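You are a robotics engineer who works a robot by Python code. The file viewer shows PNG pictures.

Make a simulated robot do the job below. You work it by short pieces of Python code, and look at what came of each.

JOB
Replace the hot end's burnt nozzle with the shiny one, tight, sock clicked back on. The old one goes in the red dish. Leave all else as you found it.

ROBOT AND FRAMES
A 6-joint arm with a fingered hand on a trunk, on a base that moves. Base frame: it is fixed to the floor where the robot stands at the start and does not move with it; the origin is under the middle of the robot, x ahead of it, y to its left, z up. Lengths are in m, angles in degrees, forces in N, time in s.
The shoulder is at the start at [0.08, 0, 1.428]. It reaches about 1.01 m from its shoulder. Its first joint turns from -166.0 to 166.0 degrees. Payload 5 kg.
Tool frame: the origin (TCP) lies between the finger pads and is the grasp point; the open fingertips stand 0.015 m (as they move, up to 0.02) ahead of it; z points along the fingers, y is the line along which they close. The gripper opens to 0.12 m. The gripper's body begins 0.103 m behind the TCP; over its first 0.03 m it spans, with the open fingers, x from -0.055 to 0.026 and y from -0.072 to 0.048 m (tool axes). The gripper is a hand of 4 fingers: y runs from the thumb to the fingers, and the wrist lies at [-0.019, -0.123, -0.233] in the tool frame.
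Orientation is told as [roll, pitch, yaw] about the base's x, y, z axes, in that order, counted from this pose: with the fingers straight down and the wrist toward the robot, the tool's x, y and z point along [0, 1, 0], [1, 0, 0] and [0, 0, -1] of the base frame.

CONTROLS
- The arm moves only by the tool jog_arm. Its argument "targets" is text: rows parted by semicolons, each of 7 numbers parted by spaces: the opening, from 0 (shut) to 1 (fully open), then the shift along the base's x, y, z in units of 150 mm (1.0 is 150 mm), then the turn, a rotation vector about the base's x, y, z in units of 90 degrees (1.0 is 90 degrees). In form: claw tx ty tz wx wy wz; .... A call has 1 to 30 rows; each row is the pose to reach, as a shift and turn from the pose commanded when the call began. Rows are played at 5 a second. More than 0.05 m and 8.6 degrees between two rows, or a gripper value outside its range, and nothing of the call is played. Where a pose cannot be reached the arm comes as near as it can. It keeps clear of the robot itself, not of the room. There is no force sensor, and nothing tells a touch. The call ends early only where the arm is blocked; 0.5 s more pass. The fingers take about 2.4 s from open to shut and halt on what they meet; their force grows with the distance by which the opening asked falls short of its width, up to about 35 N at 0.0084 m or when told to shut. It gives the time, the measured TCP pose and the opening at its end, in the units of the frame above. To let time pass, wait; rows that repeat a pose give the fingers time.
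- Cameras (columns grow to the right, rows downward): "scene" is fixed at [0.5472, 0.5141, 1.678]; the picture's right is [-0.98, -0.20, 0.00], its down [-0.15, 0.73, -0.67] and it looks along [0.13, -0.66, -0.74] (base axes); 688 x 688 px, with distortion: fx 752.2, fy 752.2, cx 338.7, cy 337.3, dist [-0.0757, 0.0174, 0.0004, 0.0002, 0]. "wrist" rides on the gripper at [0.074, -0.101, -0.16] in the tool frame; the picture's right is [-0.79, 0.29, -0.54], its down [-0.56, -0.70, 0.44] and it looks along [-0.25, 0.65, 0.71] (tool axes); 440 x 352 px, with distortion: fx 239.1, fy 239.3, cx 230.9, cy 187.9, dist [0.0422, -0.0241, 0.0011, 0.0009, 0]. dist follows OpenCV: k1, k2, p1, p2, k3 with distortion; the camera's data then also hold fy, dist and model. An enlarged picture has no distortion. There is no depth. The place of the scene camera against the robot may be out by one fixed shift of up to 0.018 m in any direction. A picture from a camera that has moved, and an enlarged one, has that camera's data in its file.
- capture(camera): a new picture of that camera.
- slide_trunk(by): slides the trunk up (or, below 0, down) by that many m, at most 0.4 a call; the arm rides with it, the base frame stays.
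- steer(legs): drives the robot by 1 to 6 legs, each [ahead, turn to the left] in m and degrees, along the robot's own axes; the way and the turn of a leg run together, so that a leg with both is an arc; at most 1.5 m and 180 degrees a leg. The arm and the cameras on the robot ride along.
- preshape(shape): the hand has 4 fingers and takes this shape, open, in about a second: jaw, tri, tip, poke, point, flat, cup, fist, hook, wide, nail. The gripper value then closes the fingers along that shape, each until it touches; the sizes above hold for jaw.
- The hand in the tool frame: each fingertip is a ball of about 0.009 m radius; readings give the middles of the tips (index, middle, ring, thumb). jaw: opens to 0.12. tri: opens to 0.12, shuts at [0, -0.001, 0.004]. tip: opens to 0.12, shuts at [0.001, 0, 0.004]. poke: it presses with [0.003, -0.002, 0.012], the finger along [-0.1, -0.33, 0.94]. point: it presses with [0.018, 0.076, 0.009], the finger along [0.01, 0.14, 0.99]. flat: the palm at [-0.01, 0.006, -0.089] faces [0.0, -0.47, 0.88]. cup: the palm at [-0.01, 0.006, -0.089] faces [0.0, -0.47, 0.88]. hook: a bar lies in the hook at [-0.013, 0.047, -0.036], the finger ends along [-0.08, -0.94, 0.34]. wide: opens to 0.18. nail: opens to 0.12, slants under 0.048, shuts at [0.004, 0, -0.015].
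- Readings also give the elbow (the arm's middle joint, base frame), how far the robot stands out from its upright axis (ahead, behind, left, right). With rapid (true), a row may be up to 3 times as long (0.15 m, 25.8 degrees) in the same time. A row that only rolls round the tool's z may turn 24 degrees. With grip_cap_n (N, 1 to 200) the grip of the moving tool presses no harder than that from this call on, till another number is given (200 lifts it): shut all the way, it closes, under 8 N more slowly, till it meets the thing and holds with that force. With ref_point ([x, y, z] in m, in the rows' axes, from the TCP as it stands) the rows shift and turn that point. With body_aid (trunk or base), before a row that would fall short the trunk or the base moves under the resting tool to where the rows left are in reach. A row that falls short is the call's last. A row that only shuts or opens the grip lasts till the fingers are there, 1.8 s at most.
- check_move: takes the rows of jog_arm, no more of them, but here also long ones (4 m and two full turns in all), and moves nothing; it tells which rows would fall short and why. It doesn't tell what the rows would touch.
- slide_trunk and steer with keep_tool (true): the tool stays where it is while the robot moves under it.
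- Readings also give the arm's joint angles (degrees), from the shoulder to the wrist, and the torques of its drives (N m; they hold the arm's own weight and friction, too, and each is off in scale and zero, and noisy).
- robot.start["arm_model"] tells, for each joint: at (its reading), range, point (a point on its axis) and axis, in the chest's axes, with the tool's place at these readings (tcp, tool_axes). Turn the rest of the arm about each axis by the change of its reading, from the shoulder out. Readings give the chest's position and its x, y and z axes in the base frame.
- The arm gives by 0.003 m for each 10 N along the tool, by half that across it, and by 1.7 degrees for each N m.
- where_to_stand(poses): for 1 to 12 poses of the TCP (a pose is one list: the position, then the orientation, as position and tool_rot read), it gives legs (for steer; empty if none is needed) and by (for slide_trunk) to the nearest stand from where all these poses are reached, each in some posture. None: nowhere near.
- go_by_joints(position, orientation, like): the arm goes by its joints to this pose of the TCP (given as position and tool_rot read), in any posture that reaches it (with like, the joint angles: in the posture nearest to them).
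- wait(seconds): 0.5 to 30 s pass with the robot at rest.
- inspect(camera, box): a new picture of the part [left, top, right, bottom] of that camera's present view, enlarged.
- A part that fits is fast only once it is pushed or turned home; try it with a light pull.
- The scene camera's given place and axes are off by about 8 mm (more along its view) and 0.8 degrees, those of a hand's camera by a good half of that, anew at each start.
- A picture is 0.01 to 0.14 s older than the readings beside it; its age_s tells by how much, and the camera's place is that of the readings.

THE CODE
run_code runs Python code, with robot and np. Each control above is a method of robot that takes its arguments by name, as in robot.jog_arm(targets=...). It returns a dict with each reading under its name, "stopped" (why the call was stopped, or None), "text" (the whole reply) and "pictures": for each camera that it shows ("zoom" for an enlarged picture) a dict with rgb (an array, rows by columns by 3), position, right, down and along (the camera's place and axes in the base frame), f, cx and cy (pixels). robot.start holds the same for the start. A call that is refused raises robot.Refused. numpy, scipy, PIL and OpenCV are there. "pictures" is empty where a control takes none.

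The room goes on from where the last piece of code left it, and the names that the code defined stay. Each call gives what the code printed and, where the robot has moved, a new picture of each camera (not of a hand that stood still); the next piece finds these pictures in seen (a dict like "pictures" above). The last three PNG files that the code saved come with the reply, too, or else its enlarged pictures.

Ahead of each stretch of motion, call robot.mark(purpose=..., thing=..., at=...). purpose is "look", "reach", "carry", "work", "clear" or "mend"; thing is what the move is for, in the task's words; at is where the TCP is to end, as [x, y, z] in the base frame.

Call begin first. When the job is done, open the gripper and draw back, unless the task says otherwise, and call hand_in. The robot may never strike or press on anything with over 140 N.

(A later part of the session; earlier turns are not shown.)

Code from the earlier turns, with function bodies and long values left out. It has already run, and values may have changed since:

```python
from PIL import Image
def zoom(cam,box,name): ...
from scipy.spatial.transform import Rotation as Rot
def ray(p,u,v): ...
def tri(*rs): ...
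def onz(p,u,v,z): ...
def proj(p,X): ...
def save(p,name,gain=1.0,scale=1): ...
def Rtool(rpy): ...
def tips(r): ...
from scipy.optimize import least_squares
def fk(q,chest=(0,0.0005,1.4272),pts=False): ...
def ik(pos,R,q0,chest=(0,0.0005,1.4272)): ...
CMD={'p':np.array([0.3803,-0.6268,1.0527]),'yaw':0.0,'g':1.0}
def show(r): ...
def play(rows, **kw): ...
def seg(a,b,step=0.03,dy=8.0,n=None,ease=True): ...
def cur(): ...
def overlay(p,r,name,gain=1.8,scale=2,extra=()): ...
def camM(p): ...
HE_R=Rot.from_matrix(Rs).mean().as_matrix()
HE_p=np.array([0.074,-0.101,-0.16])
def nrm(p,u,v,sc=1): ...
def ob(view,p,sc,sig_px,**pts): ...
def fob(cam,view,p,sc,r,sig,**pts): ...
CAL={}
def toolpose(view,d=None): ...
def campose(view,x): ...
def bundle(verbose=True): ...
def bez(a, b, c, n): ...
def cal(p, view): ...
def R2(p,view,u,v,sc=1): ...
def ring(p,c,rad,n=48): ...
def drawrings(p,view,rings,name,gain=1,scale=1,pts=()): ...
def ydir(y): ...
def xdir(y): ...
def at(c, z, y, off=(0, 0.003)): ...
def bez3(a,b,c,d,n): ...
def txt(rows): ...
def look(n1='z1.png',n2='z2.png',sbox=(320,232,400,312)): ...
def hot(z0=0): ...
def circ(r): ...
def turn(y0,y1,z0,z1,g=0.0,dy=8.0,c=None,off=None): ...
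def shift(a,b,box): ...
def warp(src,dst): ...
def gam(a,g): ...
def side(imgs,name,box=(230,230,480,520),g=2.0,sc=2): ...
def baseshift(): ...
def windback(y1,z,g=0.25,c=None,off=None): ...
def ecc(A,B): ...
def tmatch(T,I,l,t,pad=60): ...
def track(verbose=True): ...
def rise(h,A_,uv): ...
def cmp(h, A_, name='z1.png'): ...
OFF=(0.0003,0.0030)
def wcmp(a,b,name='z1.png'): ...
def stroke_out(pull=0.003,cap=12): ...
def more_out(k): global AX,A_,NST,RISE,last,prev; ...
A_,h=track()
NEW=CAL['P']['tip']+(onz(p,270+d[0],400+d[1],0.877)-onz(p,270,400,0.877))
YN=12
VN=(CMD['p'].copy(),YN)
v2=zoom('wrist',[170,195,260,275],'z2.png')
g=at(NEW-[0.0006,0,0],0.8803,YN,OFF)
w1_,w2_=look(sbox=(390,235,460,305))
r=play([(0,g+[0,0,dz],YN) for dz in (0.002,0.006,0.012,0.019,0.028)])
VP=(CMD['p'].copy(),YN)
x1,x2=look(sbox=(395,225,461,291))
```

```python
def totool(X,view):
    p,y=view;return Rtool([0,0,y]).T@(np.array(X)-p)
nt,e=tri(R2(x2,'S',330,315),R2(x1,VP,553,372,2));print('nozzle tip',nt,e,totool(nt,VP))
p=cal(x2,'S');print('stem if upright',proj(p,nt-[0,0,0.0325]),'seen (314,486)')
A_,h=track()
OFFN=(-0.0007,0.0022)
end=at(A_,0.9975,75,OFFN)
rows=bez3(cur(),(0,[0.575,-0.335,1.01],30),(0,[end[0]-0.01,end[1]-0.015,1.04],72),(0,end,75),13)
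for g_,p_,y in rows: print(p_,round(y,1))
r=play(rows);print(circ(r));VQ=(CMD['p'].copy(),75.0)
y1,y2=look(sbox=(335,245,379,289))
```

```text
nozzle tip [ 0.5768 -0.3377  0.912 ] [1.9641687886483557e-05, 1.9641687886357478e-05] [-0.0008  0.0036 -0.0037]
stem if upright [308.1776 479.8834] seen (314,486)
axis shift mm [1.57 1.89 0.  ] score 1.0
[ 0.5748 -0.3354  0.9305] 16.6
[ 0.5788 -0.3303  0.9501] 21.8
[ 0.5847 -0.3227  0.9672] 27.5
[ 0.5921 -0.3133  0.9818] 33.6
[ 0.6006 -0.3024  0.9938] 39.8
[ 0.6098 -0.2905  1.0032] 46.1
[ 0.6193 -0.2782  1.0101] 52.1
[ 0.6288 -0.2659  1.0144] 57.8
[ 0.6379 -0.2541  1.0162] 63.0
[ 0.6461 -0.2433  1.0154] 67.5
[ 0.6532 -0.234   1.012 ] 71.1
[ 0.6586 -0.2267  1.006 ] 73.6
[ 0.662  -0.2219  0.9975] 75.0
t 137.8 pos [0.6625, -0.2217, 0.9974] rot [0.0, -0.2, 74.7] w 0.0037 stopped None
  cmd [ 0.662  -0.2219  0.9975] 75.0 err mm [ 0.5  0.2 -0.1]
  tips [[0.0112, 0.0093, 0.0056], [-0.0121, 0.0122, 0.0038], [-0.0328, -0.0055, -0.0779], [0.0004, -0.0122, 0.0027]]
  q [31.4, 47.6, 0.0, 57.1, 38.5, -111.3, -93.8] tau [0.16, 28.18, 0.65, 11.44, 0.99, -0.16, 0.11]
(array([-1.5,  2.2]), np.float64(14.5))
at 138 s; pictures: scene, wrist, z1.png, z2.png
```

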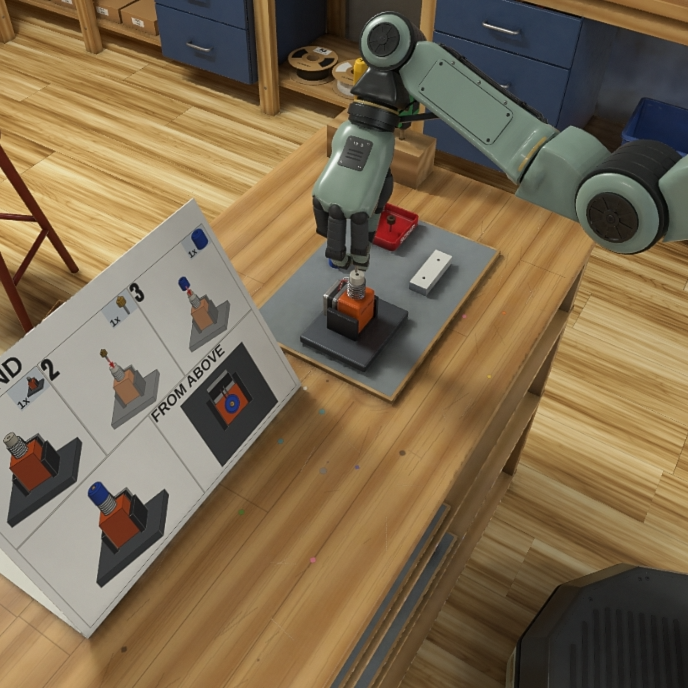

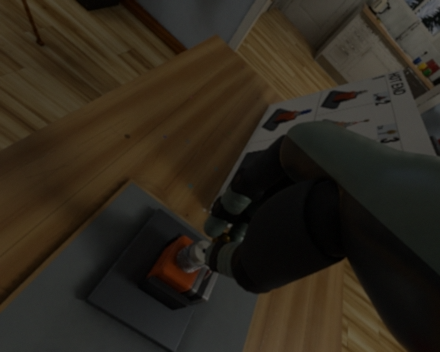

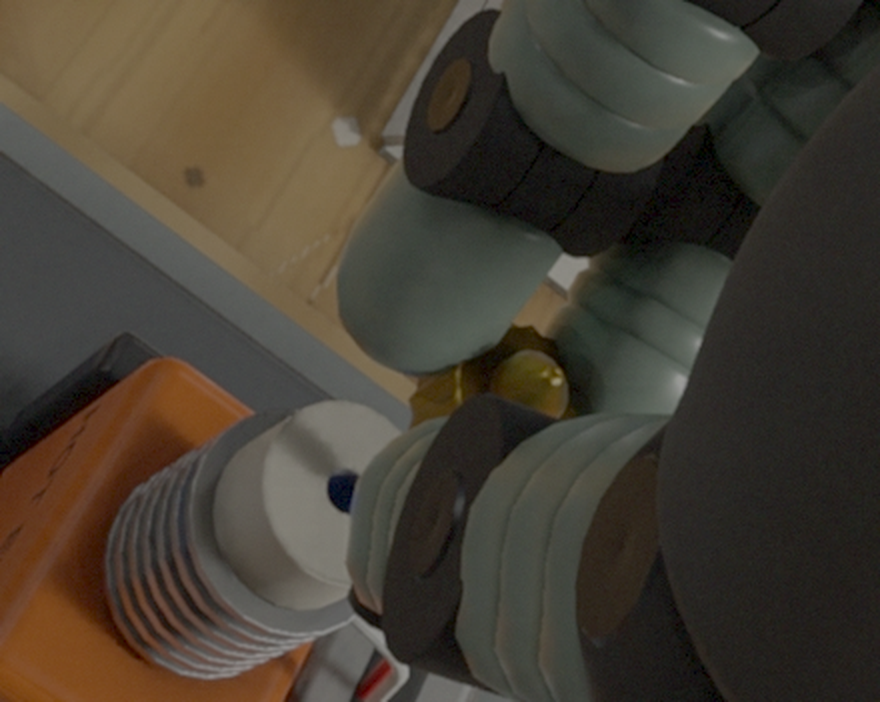

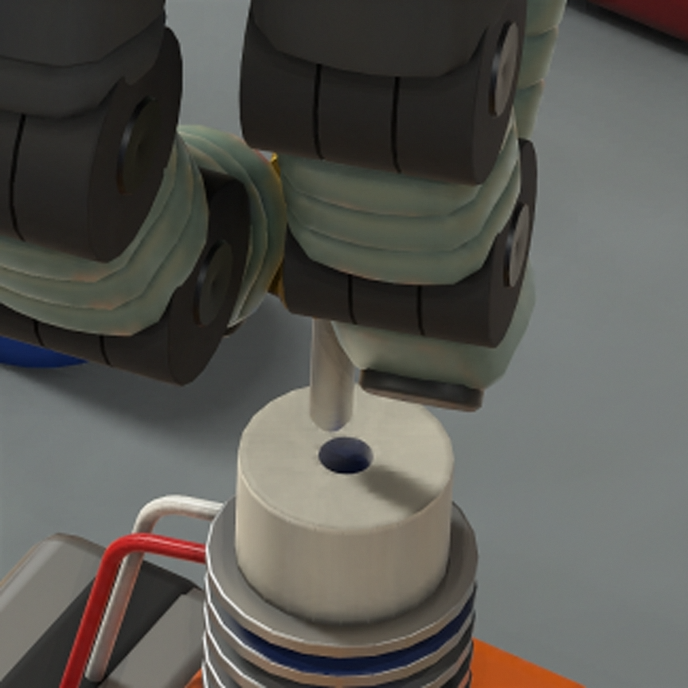

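```python
def sray(p,u,v): return R2(p,'S',u,v)
def wdir(p,u,v): # ray in the tool frame
    R=Rot.from_rotvec(CAL['W'][3:]).as_matrix()@HE_R;d=R@np.r_[nrm(p,u,v,2),1];return HE_p+CAL['W'][:3],d/np.linalg.norm(d)
def dist(X,r_): o,d=r_;v=X-o;return v-(v@d)*d
HOLE=onz(cal(y2,'S'),346,455,0.9632);HP=onz(cal(x2,'S'),300,552,0.8657);print(HOLE,HP)
def f(x):
    S,N,dP,dQ=x[:3],x[3:6],x[6:9],x[9:12];res=[]
    RP,RQ=Rtool([0,0,VP[1]]),Rtool([0,0,VQ[1]]);pP=VP[0]+dP;pQ=VQ[0]+dQ
    res+=list((dP-np.array([.3,-1,-.5])*1e-3*.6)/7e-4)+list((dQ-np.array([.5,.2,-.1])*1e-3*.6)/7e-4)
    res+=list(dist(pP+RP@S,sray(x2,314.5,481))/2e-4)+list(dist(pQ+RQ@S,sray(y2,331,411))/2e-4)+list(dist(pP+RP@N,sray(x2,330,315))/2e-4)
    res+=list(dist(N,wdir(x1,553,374))/3e-4)
    res+=list(dist(RP.T@(HP-pP),wdir(x1,319,498))/4e-4)+list(dist(RQ.T@(HOLE-pQ),wdir(y1,347,493))/4e-4)
    res+=[(np.linalg.norm(S-N)-0.0326)/4e-4]
    return res
s=least_squares(f,np.r_[0,0.002,0.029,0,0.003,-0.004,np.zeros(6)],x_scale=1e-3);x=s.x
print('S',x[:3]*1e3,'N',x[3:6]*1e3,'dP',x[6:9]*1e3,'dQ',x[9:]*1e3,s.cost)
Sw=VQ[0]+x[9:]+Rtool([0,0,75])@x[:3];print('stem - hole mm',(Sw-HOLE)*1e3)
```

```text
[ 0.6633 -0.2198  0.9632] [ 0.5766 -0.3367  0.8657]
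S [-1.1912  2.2919 29.0277] N [-0.9476  3.2955 -3.7391] dP [ 0.2765  0.0782 -0.2455] dQ [0.9039 0.5364 0.2392] 1.7893941895382326
stem - hole mm [1.4105 0.4392 5.5115]
at 138 s; pictures: none, as the robot has not moved
```

```python
p0=CMD['p']+[-0.0013,-0.0004,0]
r=play([(0,p0-[0,0,0.001],75),(0,p0-[0,0,0.003],75),(0,p0-[0,0,0.003],75)])
y3,y4=look(sbox=(335,245,379,289))
```

```text
t 138.4 pos [0.661, -0.2223, 0.9939] rot [-0.1, -0.2, 74.7] w 0.0037 stopped None
  cmd [ 0.6607 -0.2223  0.9945] 75 err mm [ 0.3 -0.  -0.6]
  tips [[0.0112, 0.0093, 0.0056], [-0.0121, 0.0122, 0.0038], [-0.0328, -0.0055, -0.0779], [0.0004, -0.0122, 0.0027]]
  q [31.5, 47.2, 0.0, 57.2, 38.5, -111.1, -94.0] tau [0.42, 28.13, 1.07, 12.44, 0.87, -0.16, 0.0]
at 138 s; pictures: scene, wrist, z1.png, z2.png
```

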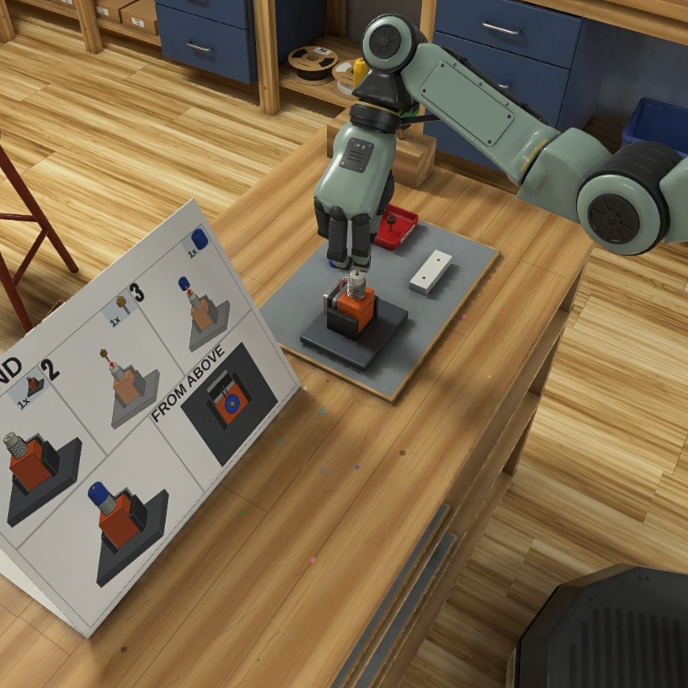

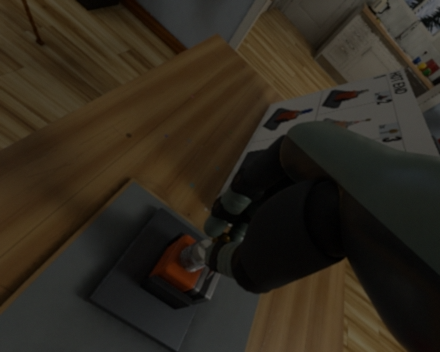

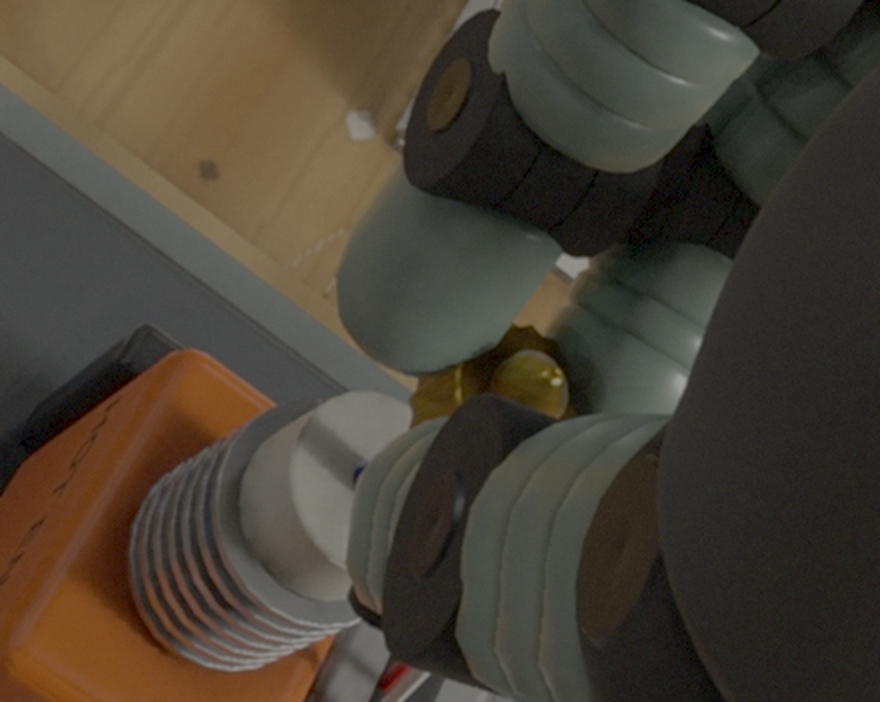

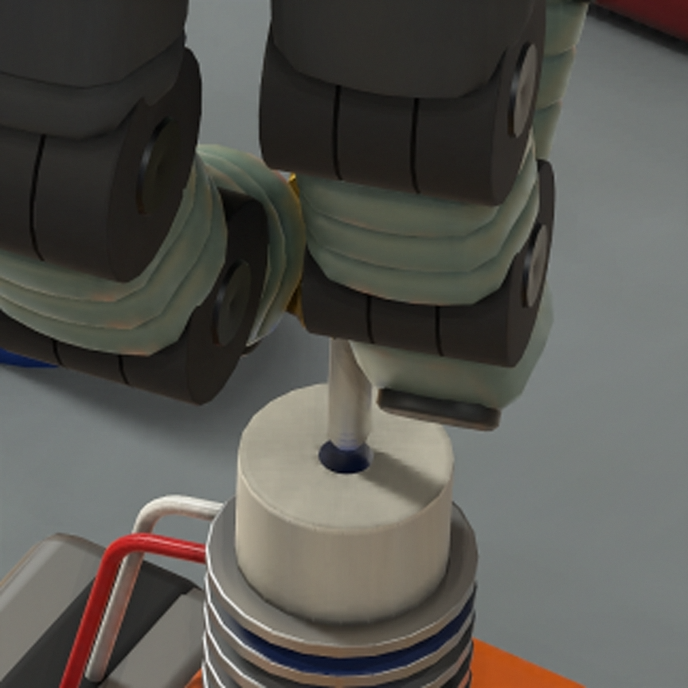

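```python
p0=CMD['p'].copy()
robot.mark(purpose='work',thing='shiny nozzle',at=list(at(A_,0.9765,75,OFF)))
r=play([(0,p0+[0.0001,0.0001,-dz],75) for dz in (0.0015,0.003,0.0055,0.008,0.008)]);print(circ(r))
y5,y6=look(sbox=(335,245,379,289));A_,h=track()
```

```text
t 139.9 pos [0.6605, -0.2218, 0.9866] rot [-0.2, -0.2, 75.2] w 0.0039 stopped None
  cmd [ 0.6608 -0.2222  0.9865] 75 err mm [-0.3  0.4  0.1]
  tips [[0.0112, 0.0093, 0.0056], [-0.0121, 0.0122, 0.0038], [-0.0328, -0.0055, -0.0779], [0.0004, -0.0122, 0.0027]]
  q [31.4, 47.2, 0.0, 55.8, 38.2, -110.3, -95.3] tau [0.46, 28.55, 0.43, 12.49, 0.86, -0.27, 0.04]
(array([-1.5,  2.2]), np.float64(14.5))
axis shift mm [1.56 1.91 0.  ] score 0.99
at 140 s; pictures: scene, wrist, z1.png, z2.png
```

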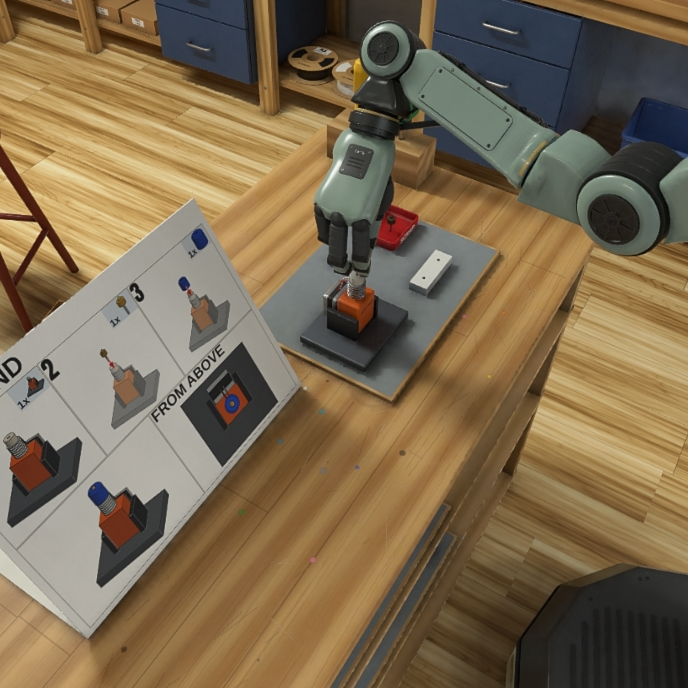

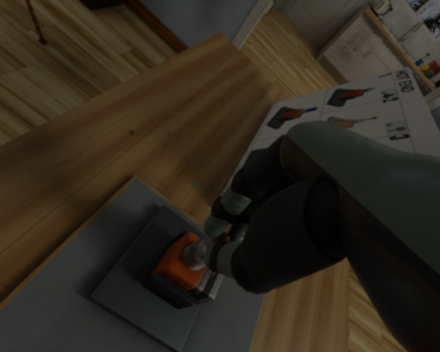

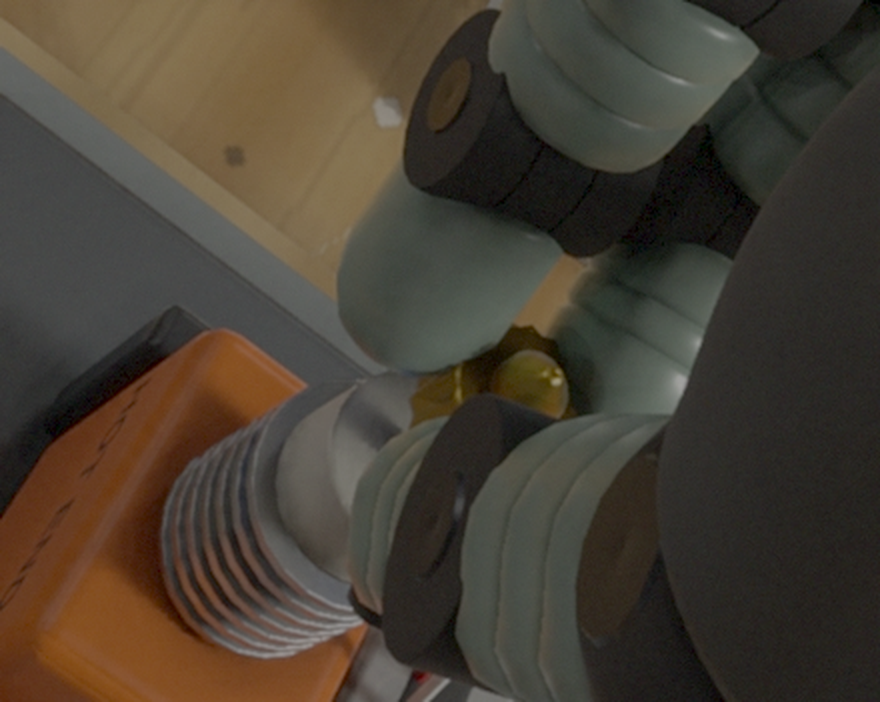

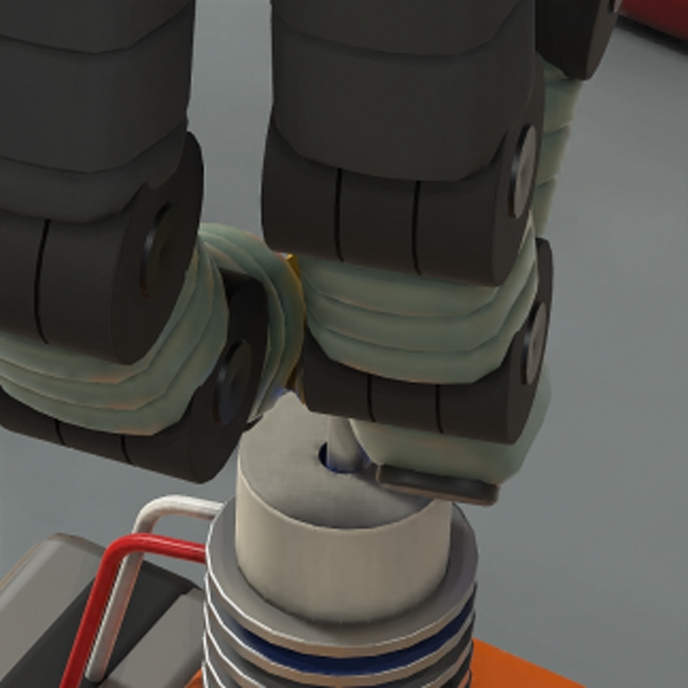

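```python
AX=A_+[-0.0002,-0.0003,0];OFFN=(-0.0009,0.0029)
g=at(AX,0.9757,75,OFFN)
r=play(seg(cur(),(0,g,75),n=4)+[(0,g,75)]);print(circ(r))
y7=zoom('wrist',[170,195,260,275],'z1.png');save(y7,'z1.png',1.8,2)
```

```text
t 141.0 pos [0.6612, -0.2227, 0.9769] rot [-0.2, -0.2, 75.2] w 0.0056 stopped None
  cmd [ 0.6614 -0.2228  0.9757] 75 err mm [-0.2  0.1  1.2]
  tips [[0.0127, 0.0083, 0.0032], [-0.0128, 0.0105, 0.004], [-0.0328, -0.0055, -0.0779], [0.0004, -0.0122, 0.0027]]
  q [31.4, 47.2, 0.0, 54.2, 37.8, -109.0, -96.4] tau [1.04, 27.94, 0.4, 11.02, 0.65, -0.02, -0.11]
(array([-0.7,  2.4]), np.float64(14.6))
at 141 s; pictures: scene, wrist, z1.png
```

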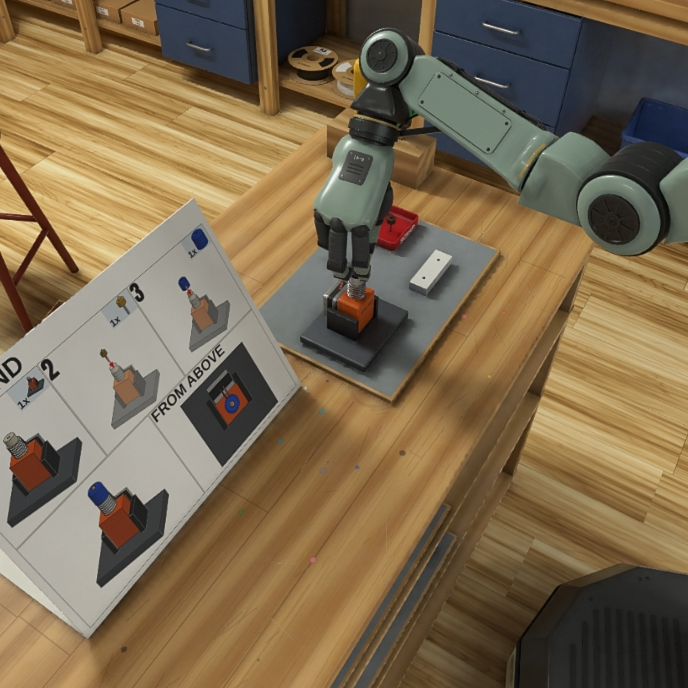

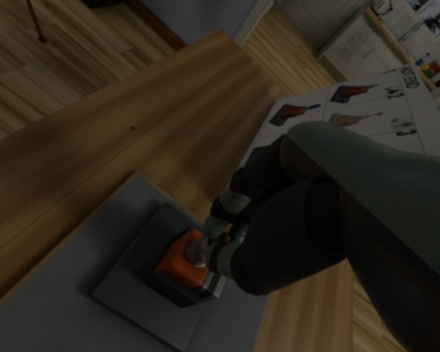

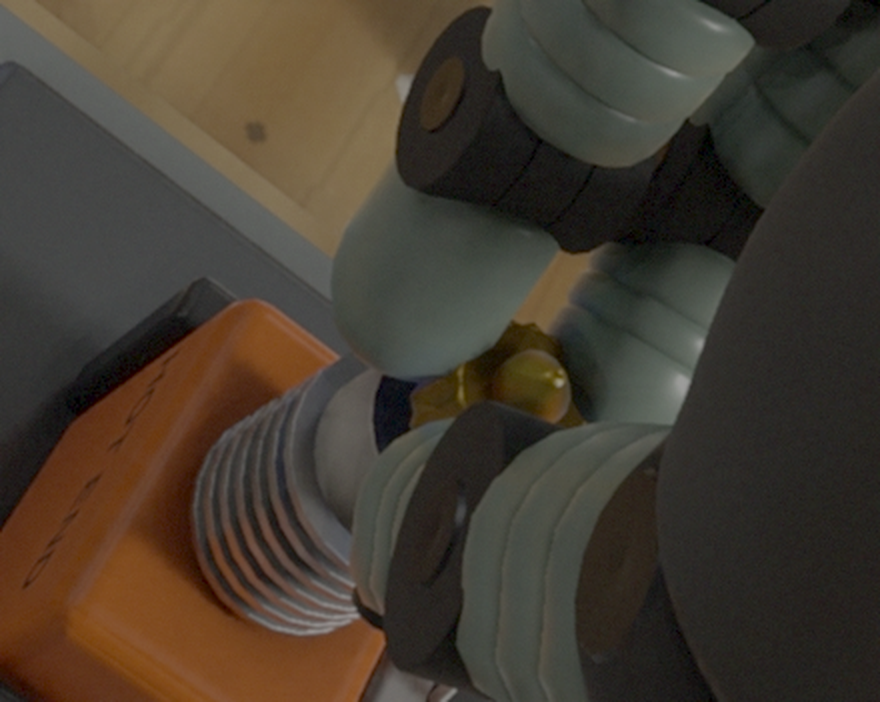

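```python
OFFN=(-0.0007,0.0027)
robot.mark(purpose='work',thing='shiny nozzle',at=list(at(AX,0.9748,-105,OFFN)))
r=play(turn(75,-105,0.9753,0.9748,dy=8.2,off=OFFN));print(circ(r))
aa,ab=look('z2.png','z3.png',sbox=(335,245,379,289))
r=play([(0.25,CMD['p'],-105)])
A_,h=track();cmp(h,A_)
```

```text
t 146.1 pos [0.6656, -0.2182, 0.9744] rot [0.1, 0.0, -105.2] w 0.006 stopped None
  cmd [ 0.6644 -0.2178  0.9748] -105.0 err mm [ 1.2 -0.4 -0.4]
  tips [[0.0112, 0.009, 0.0051], [-0.011, 0.0106, 0.0038], [-0.0328, -0.0055, -0.0779], [0.0004, -0.0122, 0.0027]]
  q [9.0, 36.6, 0.0, 74.2, -39.6, -110.1, 81.9] tau [0.5, 23.0, 0.23, 10.42, -1.66, -0.55, -0.06]
(array([-0.5,  1.6]), np.float64(13.8))
t 147.6 pos [0.665, -0.2181, 0.9747] rot [0.1, -0.1, -105.1] w 0.0323 stopped None
  cmd [ 0.6644 -0.2178  0.9748] -105 err mm [ 0.6 -0.3 -0.1]
  tips [[0.0117, 0.0235, 0.004], [-0.0117, 0.025, 0.0038], [-0.0327, -0.0091, -0.0666], [0.0014, -0.0251, 0.0029]]
  q [8.9, 36.4, 0.0, 74.3, -39.7, -110.0, 81.9] tau [0.8, 26.02, 0.4, 12.33, -1.76, 0.2, -0.01]
axis shift mm [1.6  1.59 0.  ] score 0.99
at 148 s; pictures: scene, wrist, z2.png, z3.png, z1.png
```

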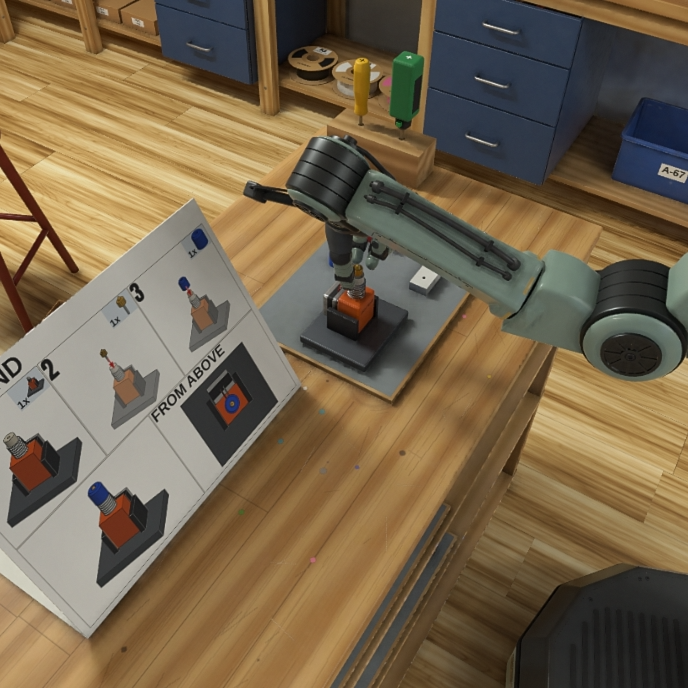

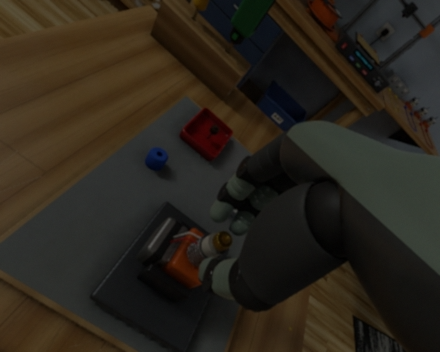

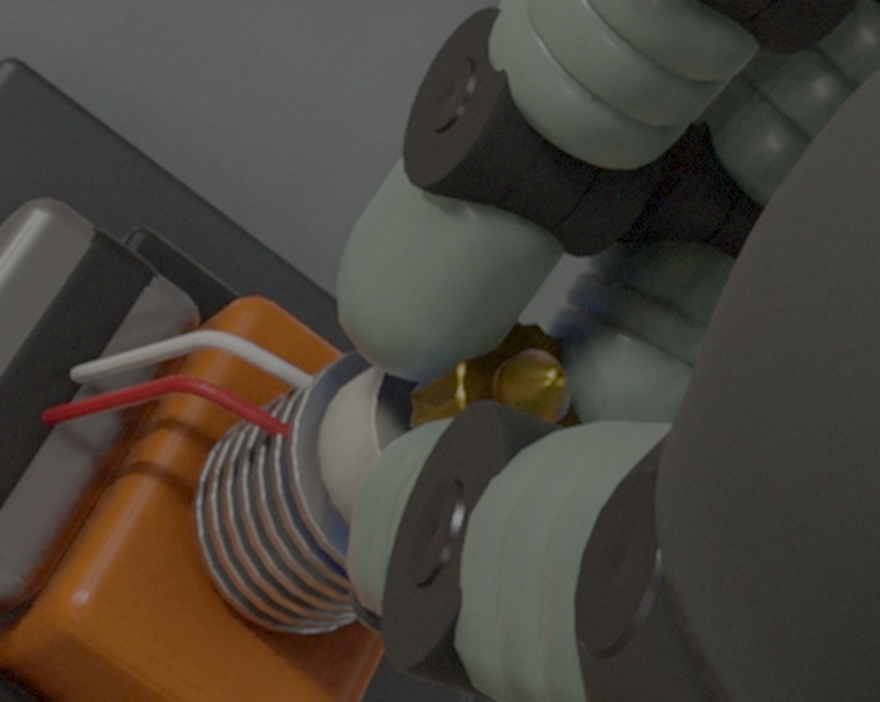

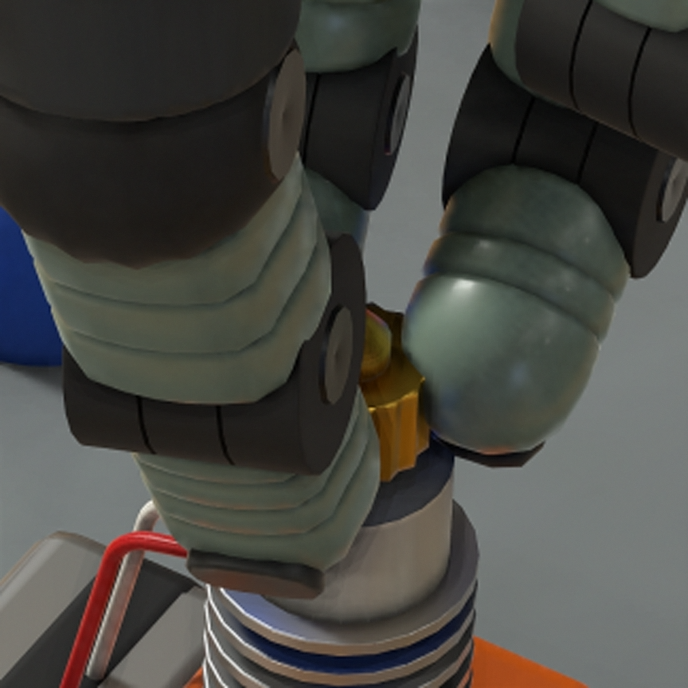

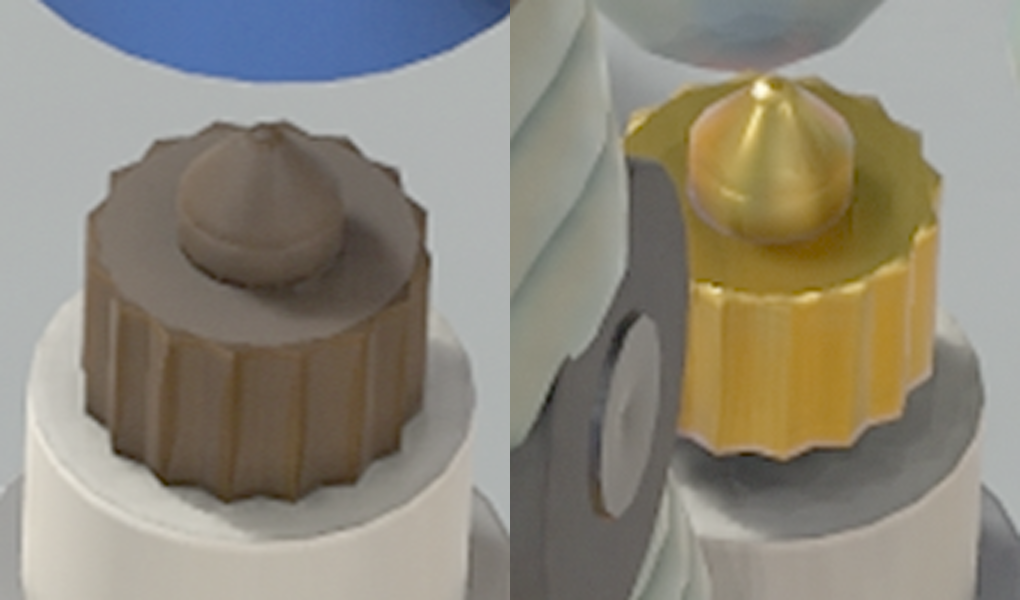

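```python
OFF=(0.0,0.0028);RISE=0.0025;CM=[]
def stroke_in(cap=12,y1=-105,dy=8.2,zoff=0.9735):
    global AX,A_,RISE
    AX=A_+[-0.0002,-0.0003,0];z=zoff+RISE
    robot.mark(purpose='work',thing='shiny nozzle',at=list(at(AX,z-0.0005,y1,OFF)))
    rows=windback(75,z)
    if CMD['g']>0.2: rows=rows[1:]
    r=play(rows+[(0,rows[-1][1],75)],grip_cap_n=cap);print(circ(r))
    r=play(turn(75,y1,z,z-0.0006*(75-y1)/180,dy=dy));print(circ(r))
    RISE=max(0,RISE-0.0004*(75-y1)/180)
    return r
def release_measure():
    global A_
    play([(0.25,CMD['p'],CMD['yaw'])]);A_,h=track();cmp(h,A_);CM.append(np.array(Image.open('z1.png')))
    Image.fromarray(np.hstack([CM[-1][:,:510]]+[c[:,510:] for c in CM[-3:]])).save('z1.png')
for i in range(3):
    r=stroke_in()
    if r['stopped']: break
    release_measure()
```

```text
t 152.5 pos [0.6627, -0.2224, 0.9762] rot [-0.3, -0.2, 74.9] w 0.0086 stopped None
  cmd [ 0.6624 -0.2232  0.976 ] 75 err mm [0.3 0.8 0.2]
  tips [[0.0111, 0.0111, 0.0046], [-0.0111, 0.013, 0.005], [-0.033, -0.0078, -0.0714], [0.0012, -0.0132, 0.0028]]
  q [31.4, 47.0, 0.0, 54.5, 37.9, -108.8, -96.2] tau [1.36, 28.26, 1.05, 11.76, 0.52, -0.37, 0.03]
(array([-0.9,  1.8]), np.float64(15.2))
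t 157.3 pos [0.6623, -0.2195, 0.9764] rot [0.2, -0.2, -104.9] w 0.0071 stopped None
  cmd [ 0.6638 -0.2178  0.9754] -105.0 err mm [-1.5 -1.7  1. ]
  tips [[0.0126, 0.009, 0.0039], [-0.0121, 0.0121, 0.0049], [-0.0326, -0.0052, -0.0785], [-0.0002, -0.013, 0.0027]]
  q [8.9, 36.2, 0.0, 74.9, -39.9, -110.0, 81.5] tau [0.25, 25.34, 1.7, 12.01, -1.55, 0.0, 0.01]
(array([-0.8,  2.1]), np.float64(15.1))
t 158.8 pos [0.6621, -0.2193, 0.9763] rot [0.1, -0.2, -104.7] w 0.0306 stopped None
  cmd [ 0.6638 -0.2178  0.9754] -105.0 err mm [-1.7 -1.5  0.9]
  tips [[0.0109, 0.0245, 0.0053], [-0.0122, 0.0236, 0.0045], [-0.0326, -0.0078, -0.0661], [0.0001, -0.025, 0.0027]]
  q [9.0, 36.2, 0.0, 74.9, -39.7, -110.0, 81.3] tau [0.93, 25.8, 0.97, 12.19, -1.73, 0.24, -0.05]
axis shift mm [1.48 1.5  0.  ] score 0.99
t 163.5 pos [0.6612, -0.2229, 0.9754] rot [0.0, -0.2, 75.0] w 0.0067 stopped None
  cmd [ 0.6623 -0.2233  0.9756] 75 err mm [-1.1  0.4 -0.2]
  tips [[0.0124, 0.0114, 0.0036], [-0.0105, 0.0124, 0.006], [-0.033, -0.0083, -0.0725], [0.0017, -0.0137, 0.0028]]
  q [31.4, 47.3, 0.0, 54.0, 37.8, -108.8, -96.3] tau [2.08, 28.61, 1.27, 11.51, 0.26, -0.57, 0.12]
(array([0.5, 1.6]), np.float64(15.4))
t 168.3 pos [0.6625, -0.2192, 0.9752] rot [-0.1, 0.0, -105.0] w 0.0051 stopped None
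  cmd [ 0.6637 -0.2179  0.975 ] -105.0 err mm [-1.2 -1.3  0.2]
  tips [[0.0113, 0.0109, 0.0053], [-0.0105, 0.0133, 0.0045], [-0.0326, -0.005, -0.0773], [0.0002, -0.0132, 0.0033]]
  q [9.0, 36.4, 0.0, 74.6, -39.8, -110.2, 81.5] tau [0.15, 25.68, 1.27, 11.06, -1.28, 0.07, 0.04]
(array([-0.7,  1.8]), np.float64(15.1))
t 169.8 pos [0.6631, -0.2178, 0.9753] rot [-0.1, 0.1, -105.0] w 0.0308 stopped None
  cmd [ 0.6637 -0.2179  0.975 ] -105.0 err mm [-0.6  0.1  0.3]
  tips [[0.0113, 0.0236, 0.0053], [-0.0109, 0.0233, 0.0042], [-0.0329, -0.0083, -0.0666], [-0.0007, -0.025, 0.0031]]
  q [9.0, 36.4, 0.0, 74.6, -39.6, -110.2, 81.6] tau [1.18, 26.14, 0.77, 12.32, -1.83, 0.16, -0.02]
axis shift mm [1.39 1.46 0.  ] score 0.99
t 174.5 pos [0.6628, -0.2232, 0.975] rot [0.0, -0.2, 75.1] w 0.0067 stopped None
  cmd [ 0.6622 -0.2233  0.9752] 75 err mm [ 0.6  0.1 -0.2]
  tips [[0.0125, 0.0107, 0.005], [-0.0117, 0.0128, 0.0043], [-0.033, -0.0086, -0.0721], [-0.0001, -0.0124, 0.0024]]
  q [31.4, 47.3, 0.0, 53.7, 37.7, -108.7, -96.4] tau [0.93, 29.24, 0.92, 12.69, 0.6, -0.24, 0.02]
(array([-0.4,  2.7]), np.float64(15.1))
t 179.4 pos [0.6626, -0.2203, 0.9749] rot [0.0, -0.1, -105.0] w 0.0056 stopped None
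  cmd [ 0.6636 -0.2179  0.9746] -105.0 err mm [-1.  -2.4  0.3]
  tips [[0.0106, 0.0104, 0.0054], [-0.0117, 0.0128, 0.0043], [-0.0329, -0.0052, -0.078], [0.0007, -0.013, 0.0032]]
  q [9.0, 36.2, 0.0, 74.7, -39.8, -110.0, 81.5] tau [-0.71, 25.0, 0.83, 11.55, -1.6, -0.2, 0.03]
(array([-1.6,  1.8]), np.float64(14.9))
t 180.8 pos [0.6629, -0.2182, 0.9741] rot [0.0, -0.2, -104.7] w 0.0304 stopped None
  cmd [ 0.6636 -0.2179  0.9746] -105.0 err mm [-0.7 -0.3 -0.5]
  tips [[0.0114, 0.0241, 0.0053], [-0.0108, 0.0242, 0.0038], [-0.033, -0.0087, -0.0664], [-0.0003, -0.0252, 0.0023]]
  q [9.0, 36.2, 0.0, 74.7, -39.8, -110.0, 81.5] tau [0.89, 25.03, 1.42, 12.49, -1.71, 0.26, -0.04]
axis shift mm [1.21 1.41 0.  ] score 0.99
at 181 s; pictures: scene, wrist
```

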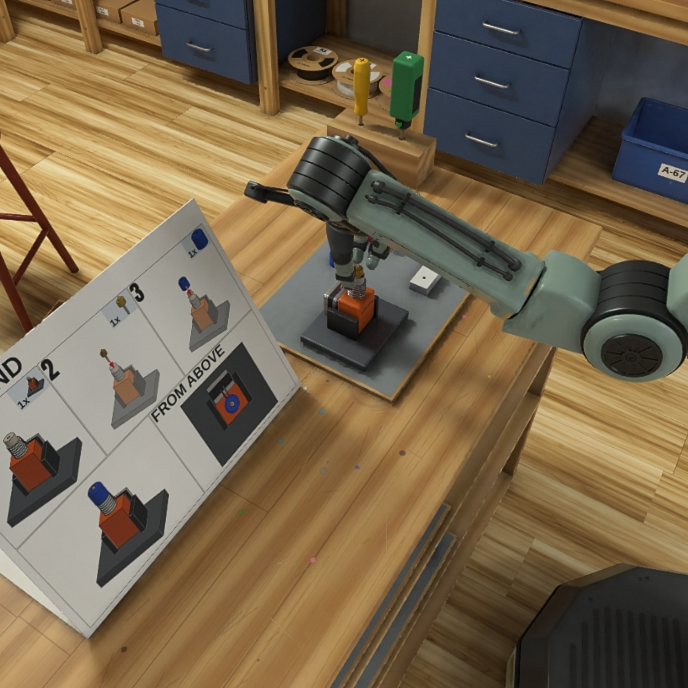

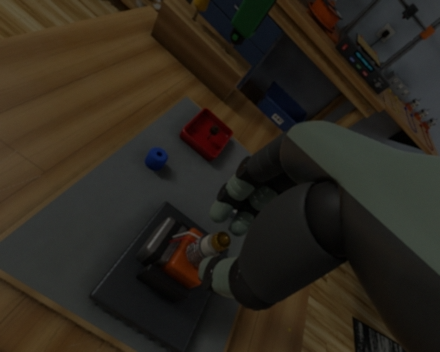

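View /workdir/runs/start0/z1.png

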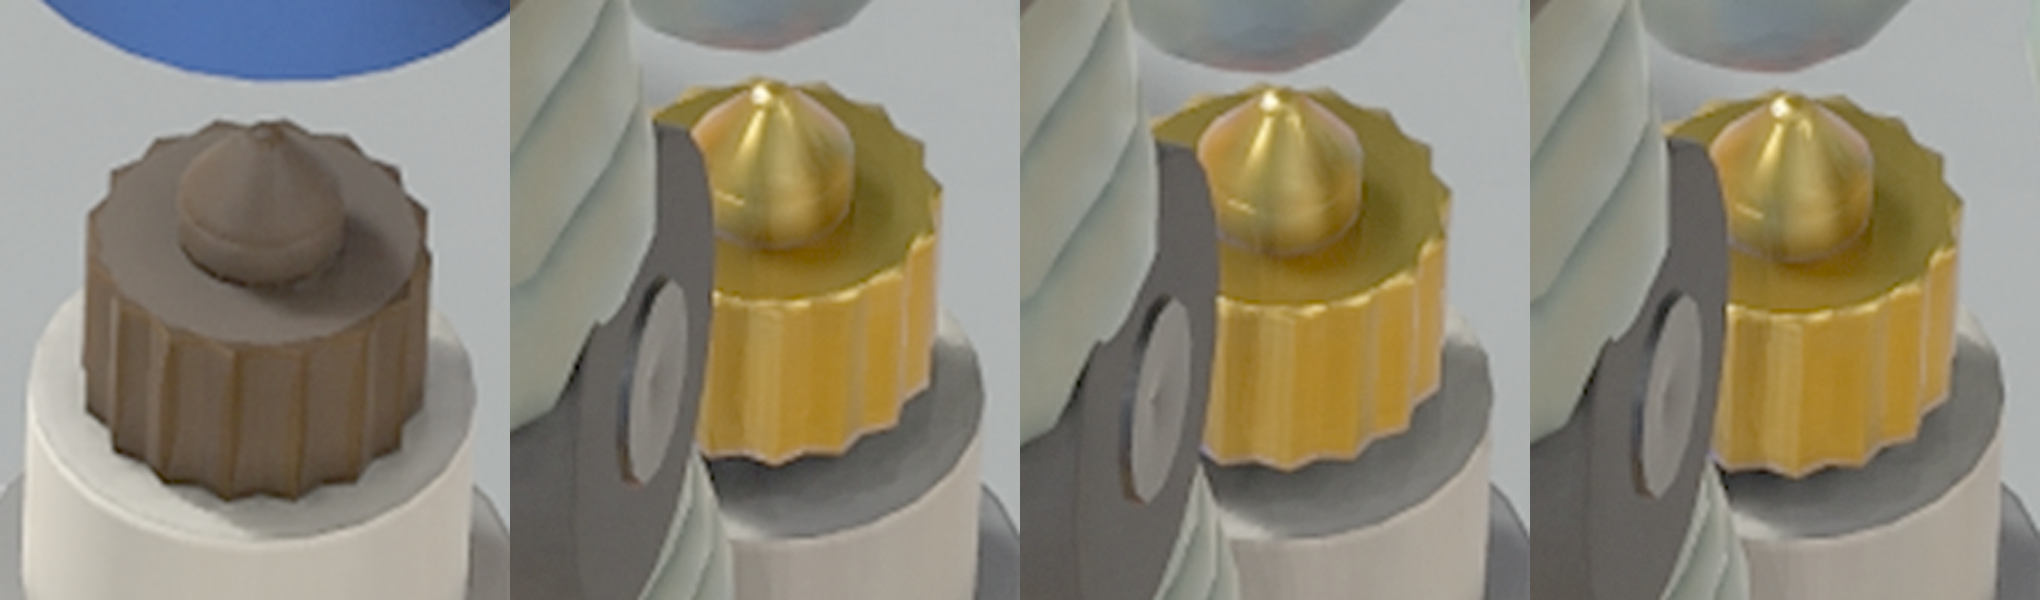

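```python
RISE=0.0014
for i in range(3):
    r=stroke_in()
    if r['stopped']: break
    release_measure()
Image.fromarray(np.hstack([CM[-1][:,:510]]+[c[:,510:] for c in CM[-3:]])).save('cmp.png')
```

```text
t 185.5 pos [0.662, -0.2219, 0.9759] rot [-0.3, -0.2, 75.2] w 0.0059 stopped None
  cmd [ 0.662  -0.2234  0.9749] 75 err mm [0.  1.5 1. ]
  tips [[0.0119, 0.0099, 0.0053], [-0.0109, 0.0127, 0.0051], [-0.0334, -0.0075, -0.0723], [0.0, -0.0134, 0.0029]]
  q [31.4, 47.1, 0.0, 54.3, 37.8, -108.7, -96.4] tau [1.45, 29.06, 0.88, 11.88, 0.39, -0.34, 0.0]
(array([-0.7,  1.6]), np.float64(15.1))
t 190.4 pos [0.6631, -0.22, 0.9752] rot [0.0, -0.4, -105.0] w 0.0066 stopped None
  cmd [ 0.6634 -0.218   0.9743] -105.0 err mm [-0.3 -2.   0.9]
  tips [[0.011, 0.0087, 0.0051], [-0.0124, 0.0121, 0.0047], [-0.0331, -0.0056, -0.0779], [0.0, -0.0134, 0.0029]]
  q [9.0, 36.3, 0.0, 74.5, -39.9, -110.0, 81.8] tau [0.0, 24.2, 1.2, 11.76, -1.3, -0.52, 0.0]
(array([-2. ,  1.4]), np.float64(14.9))
t 191.9 pos [0.663, -0.2185, 0.9747] rot [0.0, -0.1, -104.9] w 0.0319 stopped None
  cmd [ 0.6634 -0.218   0.9743] -105.0 err mm [-0.4 -0.5  0.4]
  tips [[0.0115, 0.0245, 0.0054], [-0.012, 0.0238, 0.0049], [-0.0333, -0.0082, -0.0664], [-0.0003, -0.0253, 0.003]]
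  q [9.0, 36.2, 0.0, 74.7, -39.6, -110.0, 81.6] tau [-0.3, 25.75, 0.49, 11.8, -1.79, 0.21, -0.1]
axis shift mm [1.03 1.3  0.  ] score 0.99
t 196.8 pos [0.6611, -0.2228, 0.9746] rot [-0.1, 0.0, 75.1] w 0.006 stopped None
  cmd [ 0.6618 -0.2235  0.9745] 75 err mm [-0.7  0.7  0.1]
  tips [[0.0117, 0.0103, 0.0052], [-0.0112, 0.0135, 0.0052], [-0.0331, -0.0077, -0.0721], [0.0003, -0.0126, 0.0033]]
  q [31.5, 47.1, 0.0, 54.2, 37.8, -108.7, -96.4] tau [2.31, 28.14, 0.41, 11.16, 0.42, -0.28, -0.02]
(array([-1.1,  2.4]), np.float64(15.0))
t 201.7 pos [0.6634, -0.2194, 0.9742] rot [0.1, 0.1, -105.2] w 0.0056 stopped None
  cmd [ 0.6633 -0.2181  0.9739] -105.0 err mm [ 0.1 -1.3  0.3]
  tips [[0.0121, 0.0092, 0.0054], [-0.0117, 0.0119, 0.0045], [-0.0323, -0.0048, -0.079], [0.0003, -0.0126, 0.0033]]
  q [9.1, 36.3, 0.0, 74.7, -39.5, -110.1, 81.8] tau [-0.12, 25.02, 0.4, 10.73, -1.53, -0.23, 0.03]
(array([-0.8,  2.1]), np.float64(14.7))
t 203.2 pos [0.6622, -0.2177, 0.974] rot [0.0, 0.3, -105.1] w 0.0307 stopped None
  cmd [ 0.6633 -0.2181  0.9739] -105.0 err mm [-1.1  0.4  0.1]
  tips [[0.0122, 0.0242, 0.0048], [-0.0108, 0.0235, 0.0051], [-0.0329, -0.008, -0.0662], [0.0005, -0.0247, 0.0033]]
  q [9.1, 36.2, 0.0, 74.6, -39.3, -110.1, 81.8] tau [0.1, 25.62, 1.29, 12.14, -1.68, 0.24, -0.04]
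axis shift mm [ 0.9   1.17 -0.  ] score 0.99
t 207.7 pos [0.6622, -0.2242, 0.9732] rot [-0.4, -0.3, 75.2] w 0.0026 stopped None
  cmd [ 0.6617 -0.2236  0.9741] 75 err mm [ 0.5 -0.6 -0.9]
  tips [[0.012, 0.0101, 0.0048], [-0.0106, 0.0126, 0.0064], [-0.0332, -0.008, -0.0722], [-0.0008, -0.0129, 0.0046]]
  q [31.5, 47.0, 0.0, 54.2, 37.9, -108.7, -96.6] tau [2.67, 28.7, 0.61, 11.36, 0.33, -0.56, 0.11]
(array([-0.3,  1.9]), np.float64(14.8))
t 212.6 pos [0.662, -0.2195, 0.973] rot [-0.1, -0.4, -104.9] w 0.0035 stopped None
  cmd [ 0.6631 -0.2182  0.9735] -105.0 err mm [-1.1 -1.3 -0.5]
  tips [[0.0122, 0.0099, 0.005], [-0.0121, 0.0121, 0.0066], [-0.033, -0.0056, -0.0779], [-0.0005, -0.0132, 0.0037]]
  q [9.0, 36.2, 0.0, 74.6, -39.9, -110.0, 81.5] tau [-0.29, 24.29, 1.02, 11.24, -1.3, -0.7, -0.07]
(array([-0.8,  2. ]), np.float64(15.2))
t 214.2 pos [0.6632, -0.218, 0.9741] rot [-0.3, -0.2, -105.2] w 0.0306 stopped None
  cmd [ 0.6631 -0.2182  0.9735] -105.0 err mm [0.1 0.2 0.6]
  tips [[0.011, 0.025, 0.0049], [-0.0126, 0.0235, 0.0045], [-0.0328, -0.0078, -0.0669], [-0.0007, -0.0246, 0.0032]]
  q [9.0, 36.3, 0.0, 74.3, -39.8, -110.1, 81.8] tau [0.32, 25.99, 0.79, 11.56, -1.75, 0.16, -0.02]
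axis shift mm [0.73 1.03 0.  ] score 0.99
at 214 s; pictures: scene, wrist
```

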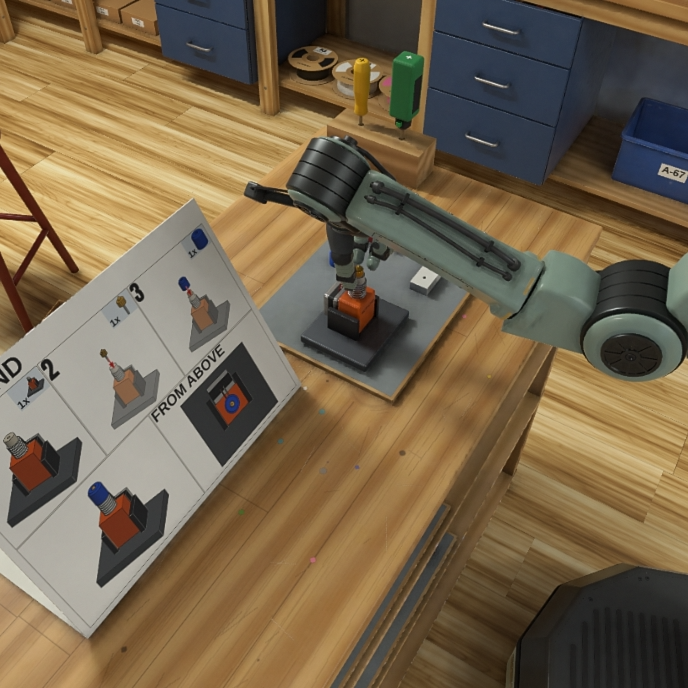

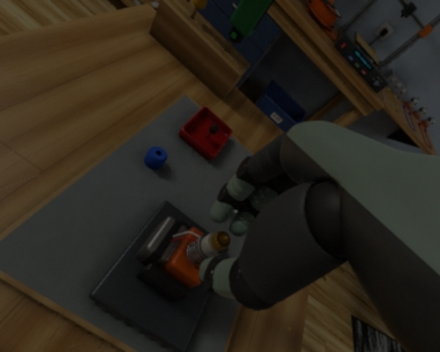

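View /workdir/runs/start0/cmp.png

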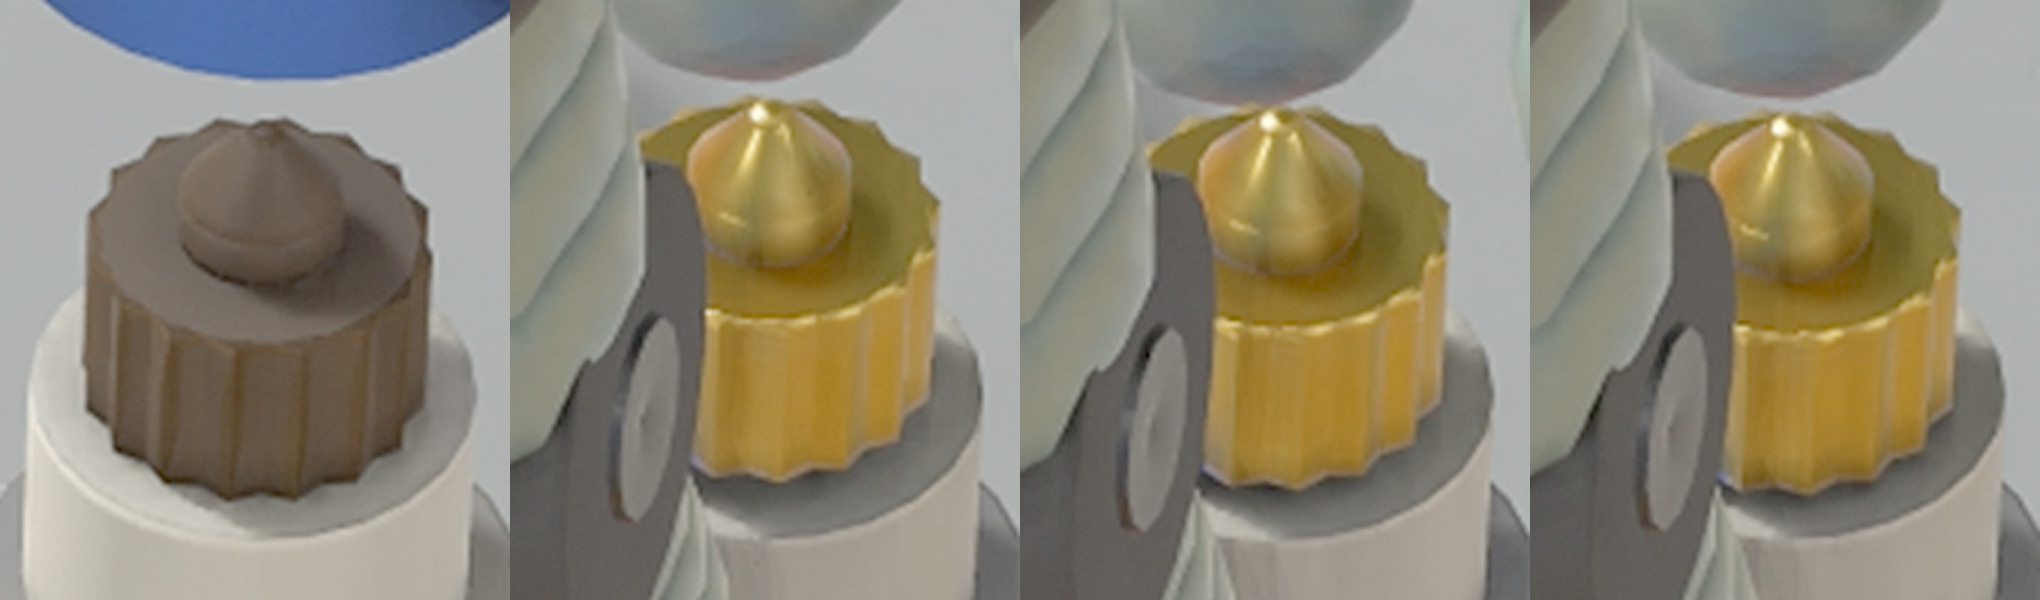

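```python
RISE=0.00035
r=stroke_in(cap=20,y1=-45,zoff=0.9738)
ac,ad=look(sbox=(335,245,379,289));A_,h=track()
```

```text
t 218.9 pos [0.6611, -0.2241, 0.9724] rot [-0.3, -0.2, 74.9] w 0.0069 stopped None
  cmd [ 0.6615 -0.2238  0.9741] 75 err mm [-0.4 -0.3 -1.7]
  tips [[0.0117, 0.0111, 0.0049], [-0.0113, 0.0128, 0.005], [-0.033, -0.0074, -0.0715], [0.0009, -0.0122, 0.0031]]
  q [31.6, 47.0, 0.0, 54.3, 37.8, -108.6, -96.6] tau [1.24, 28.06, 0.88, 12.1, 0.72, -0.54, -0.02]
(array([-0.5,  2.6]), np.float64(14.9))
t 222.3 pos [0.6607, -0.218, 0.9749] rot [0.1, -0.3, -45.2] w 0.0037 stopped None
  cmd [ 0.6602 -0.2191  0.9738] -45.0 err mm [0.5 1.1 1.1]
  tips [[0.0111, 0.0072, 0.0042], [-0.0127, 0.013, 0.0052], [-0.0339, -0.004, -0.0779], [0.004, -0.0113, 0.0032]]
  q [16.8, 22.1, 0.0, 98.9, -16.6, -87.2, 24.2] tau [2.37, 20.78, 0.58, 12.23, -1.93, 0.8, 0.0]
(array([-2.8,  1.9]), np.float64(14.9))
axis shift mm [0.64 0.73 0.  ] score 0.99
at 222 s; pictures: scene, wrist, z1.png, z2.png
```

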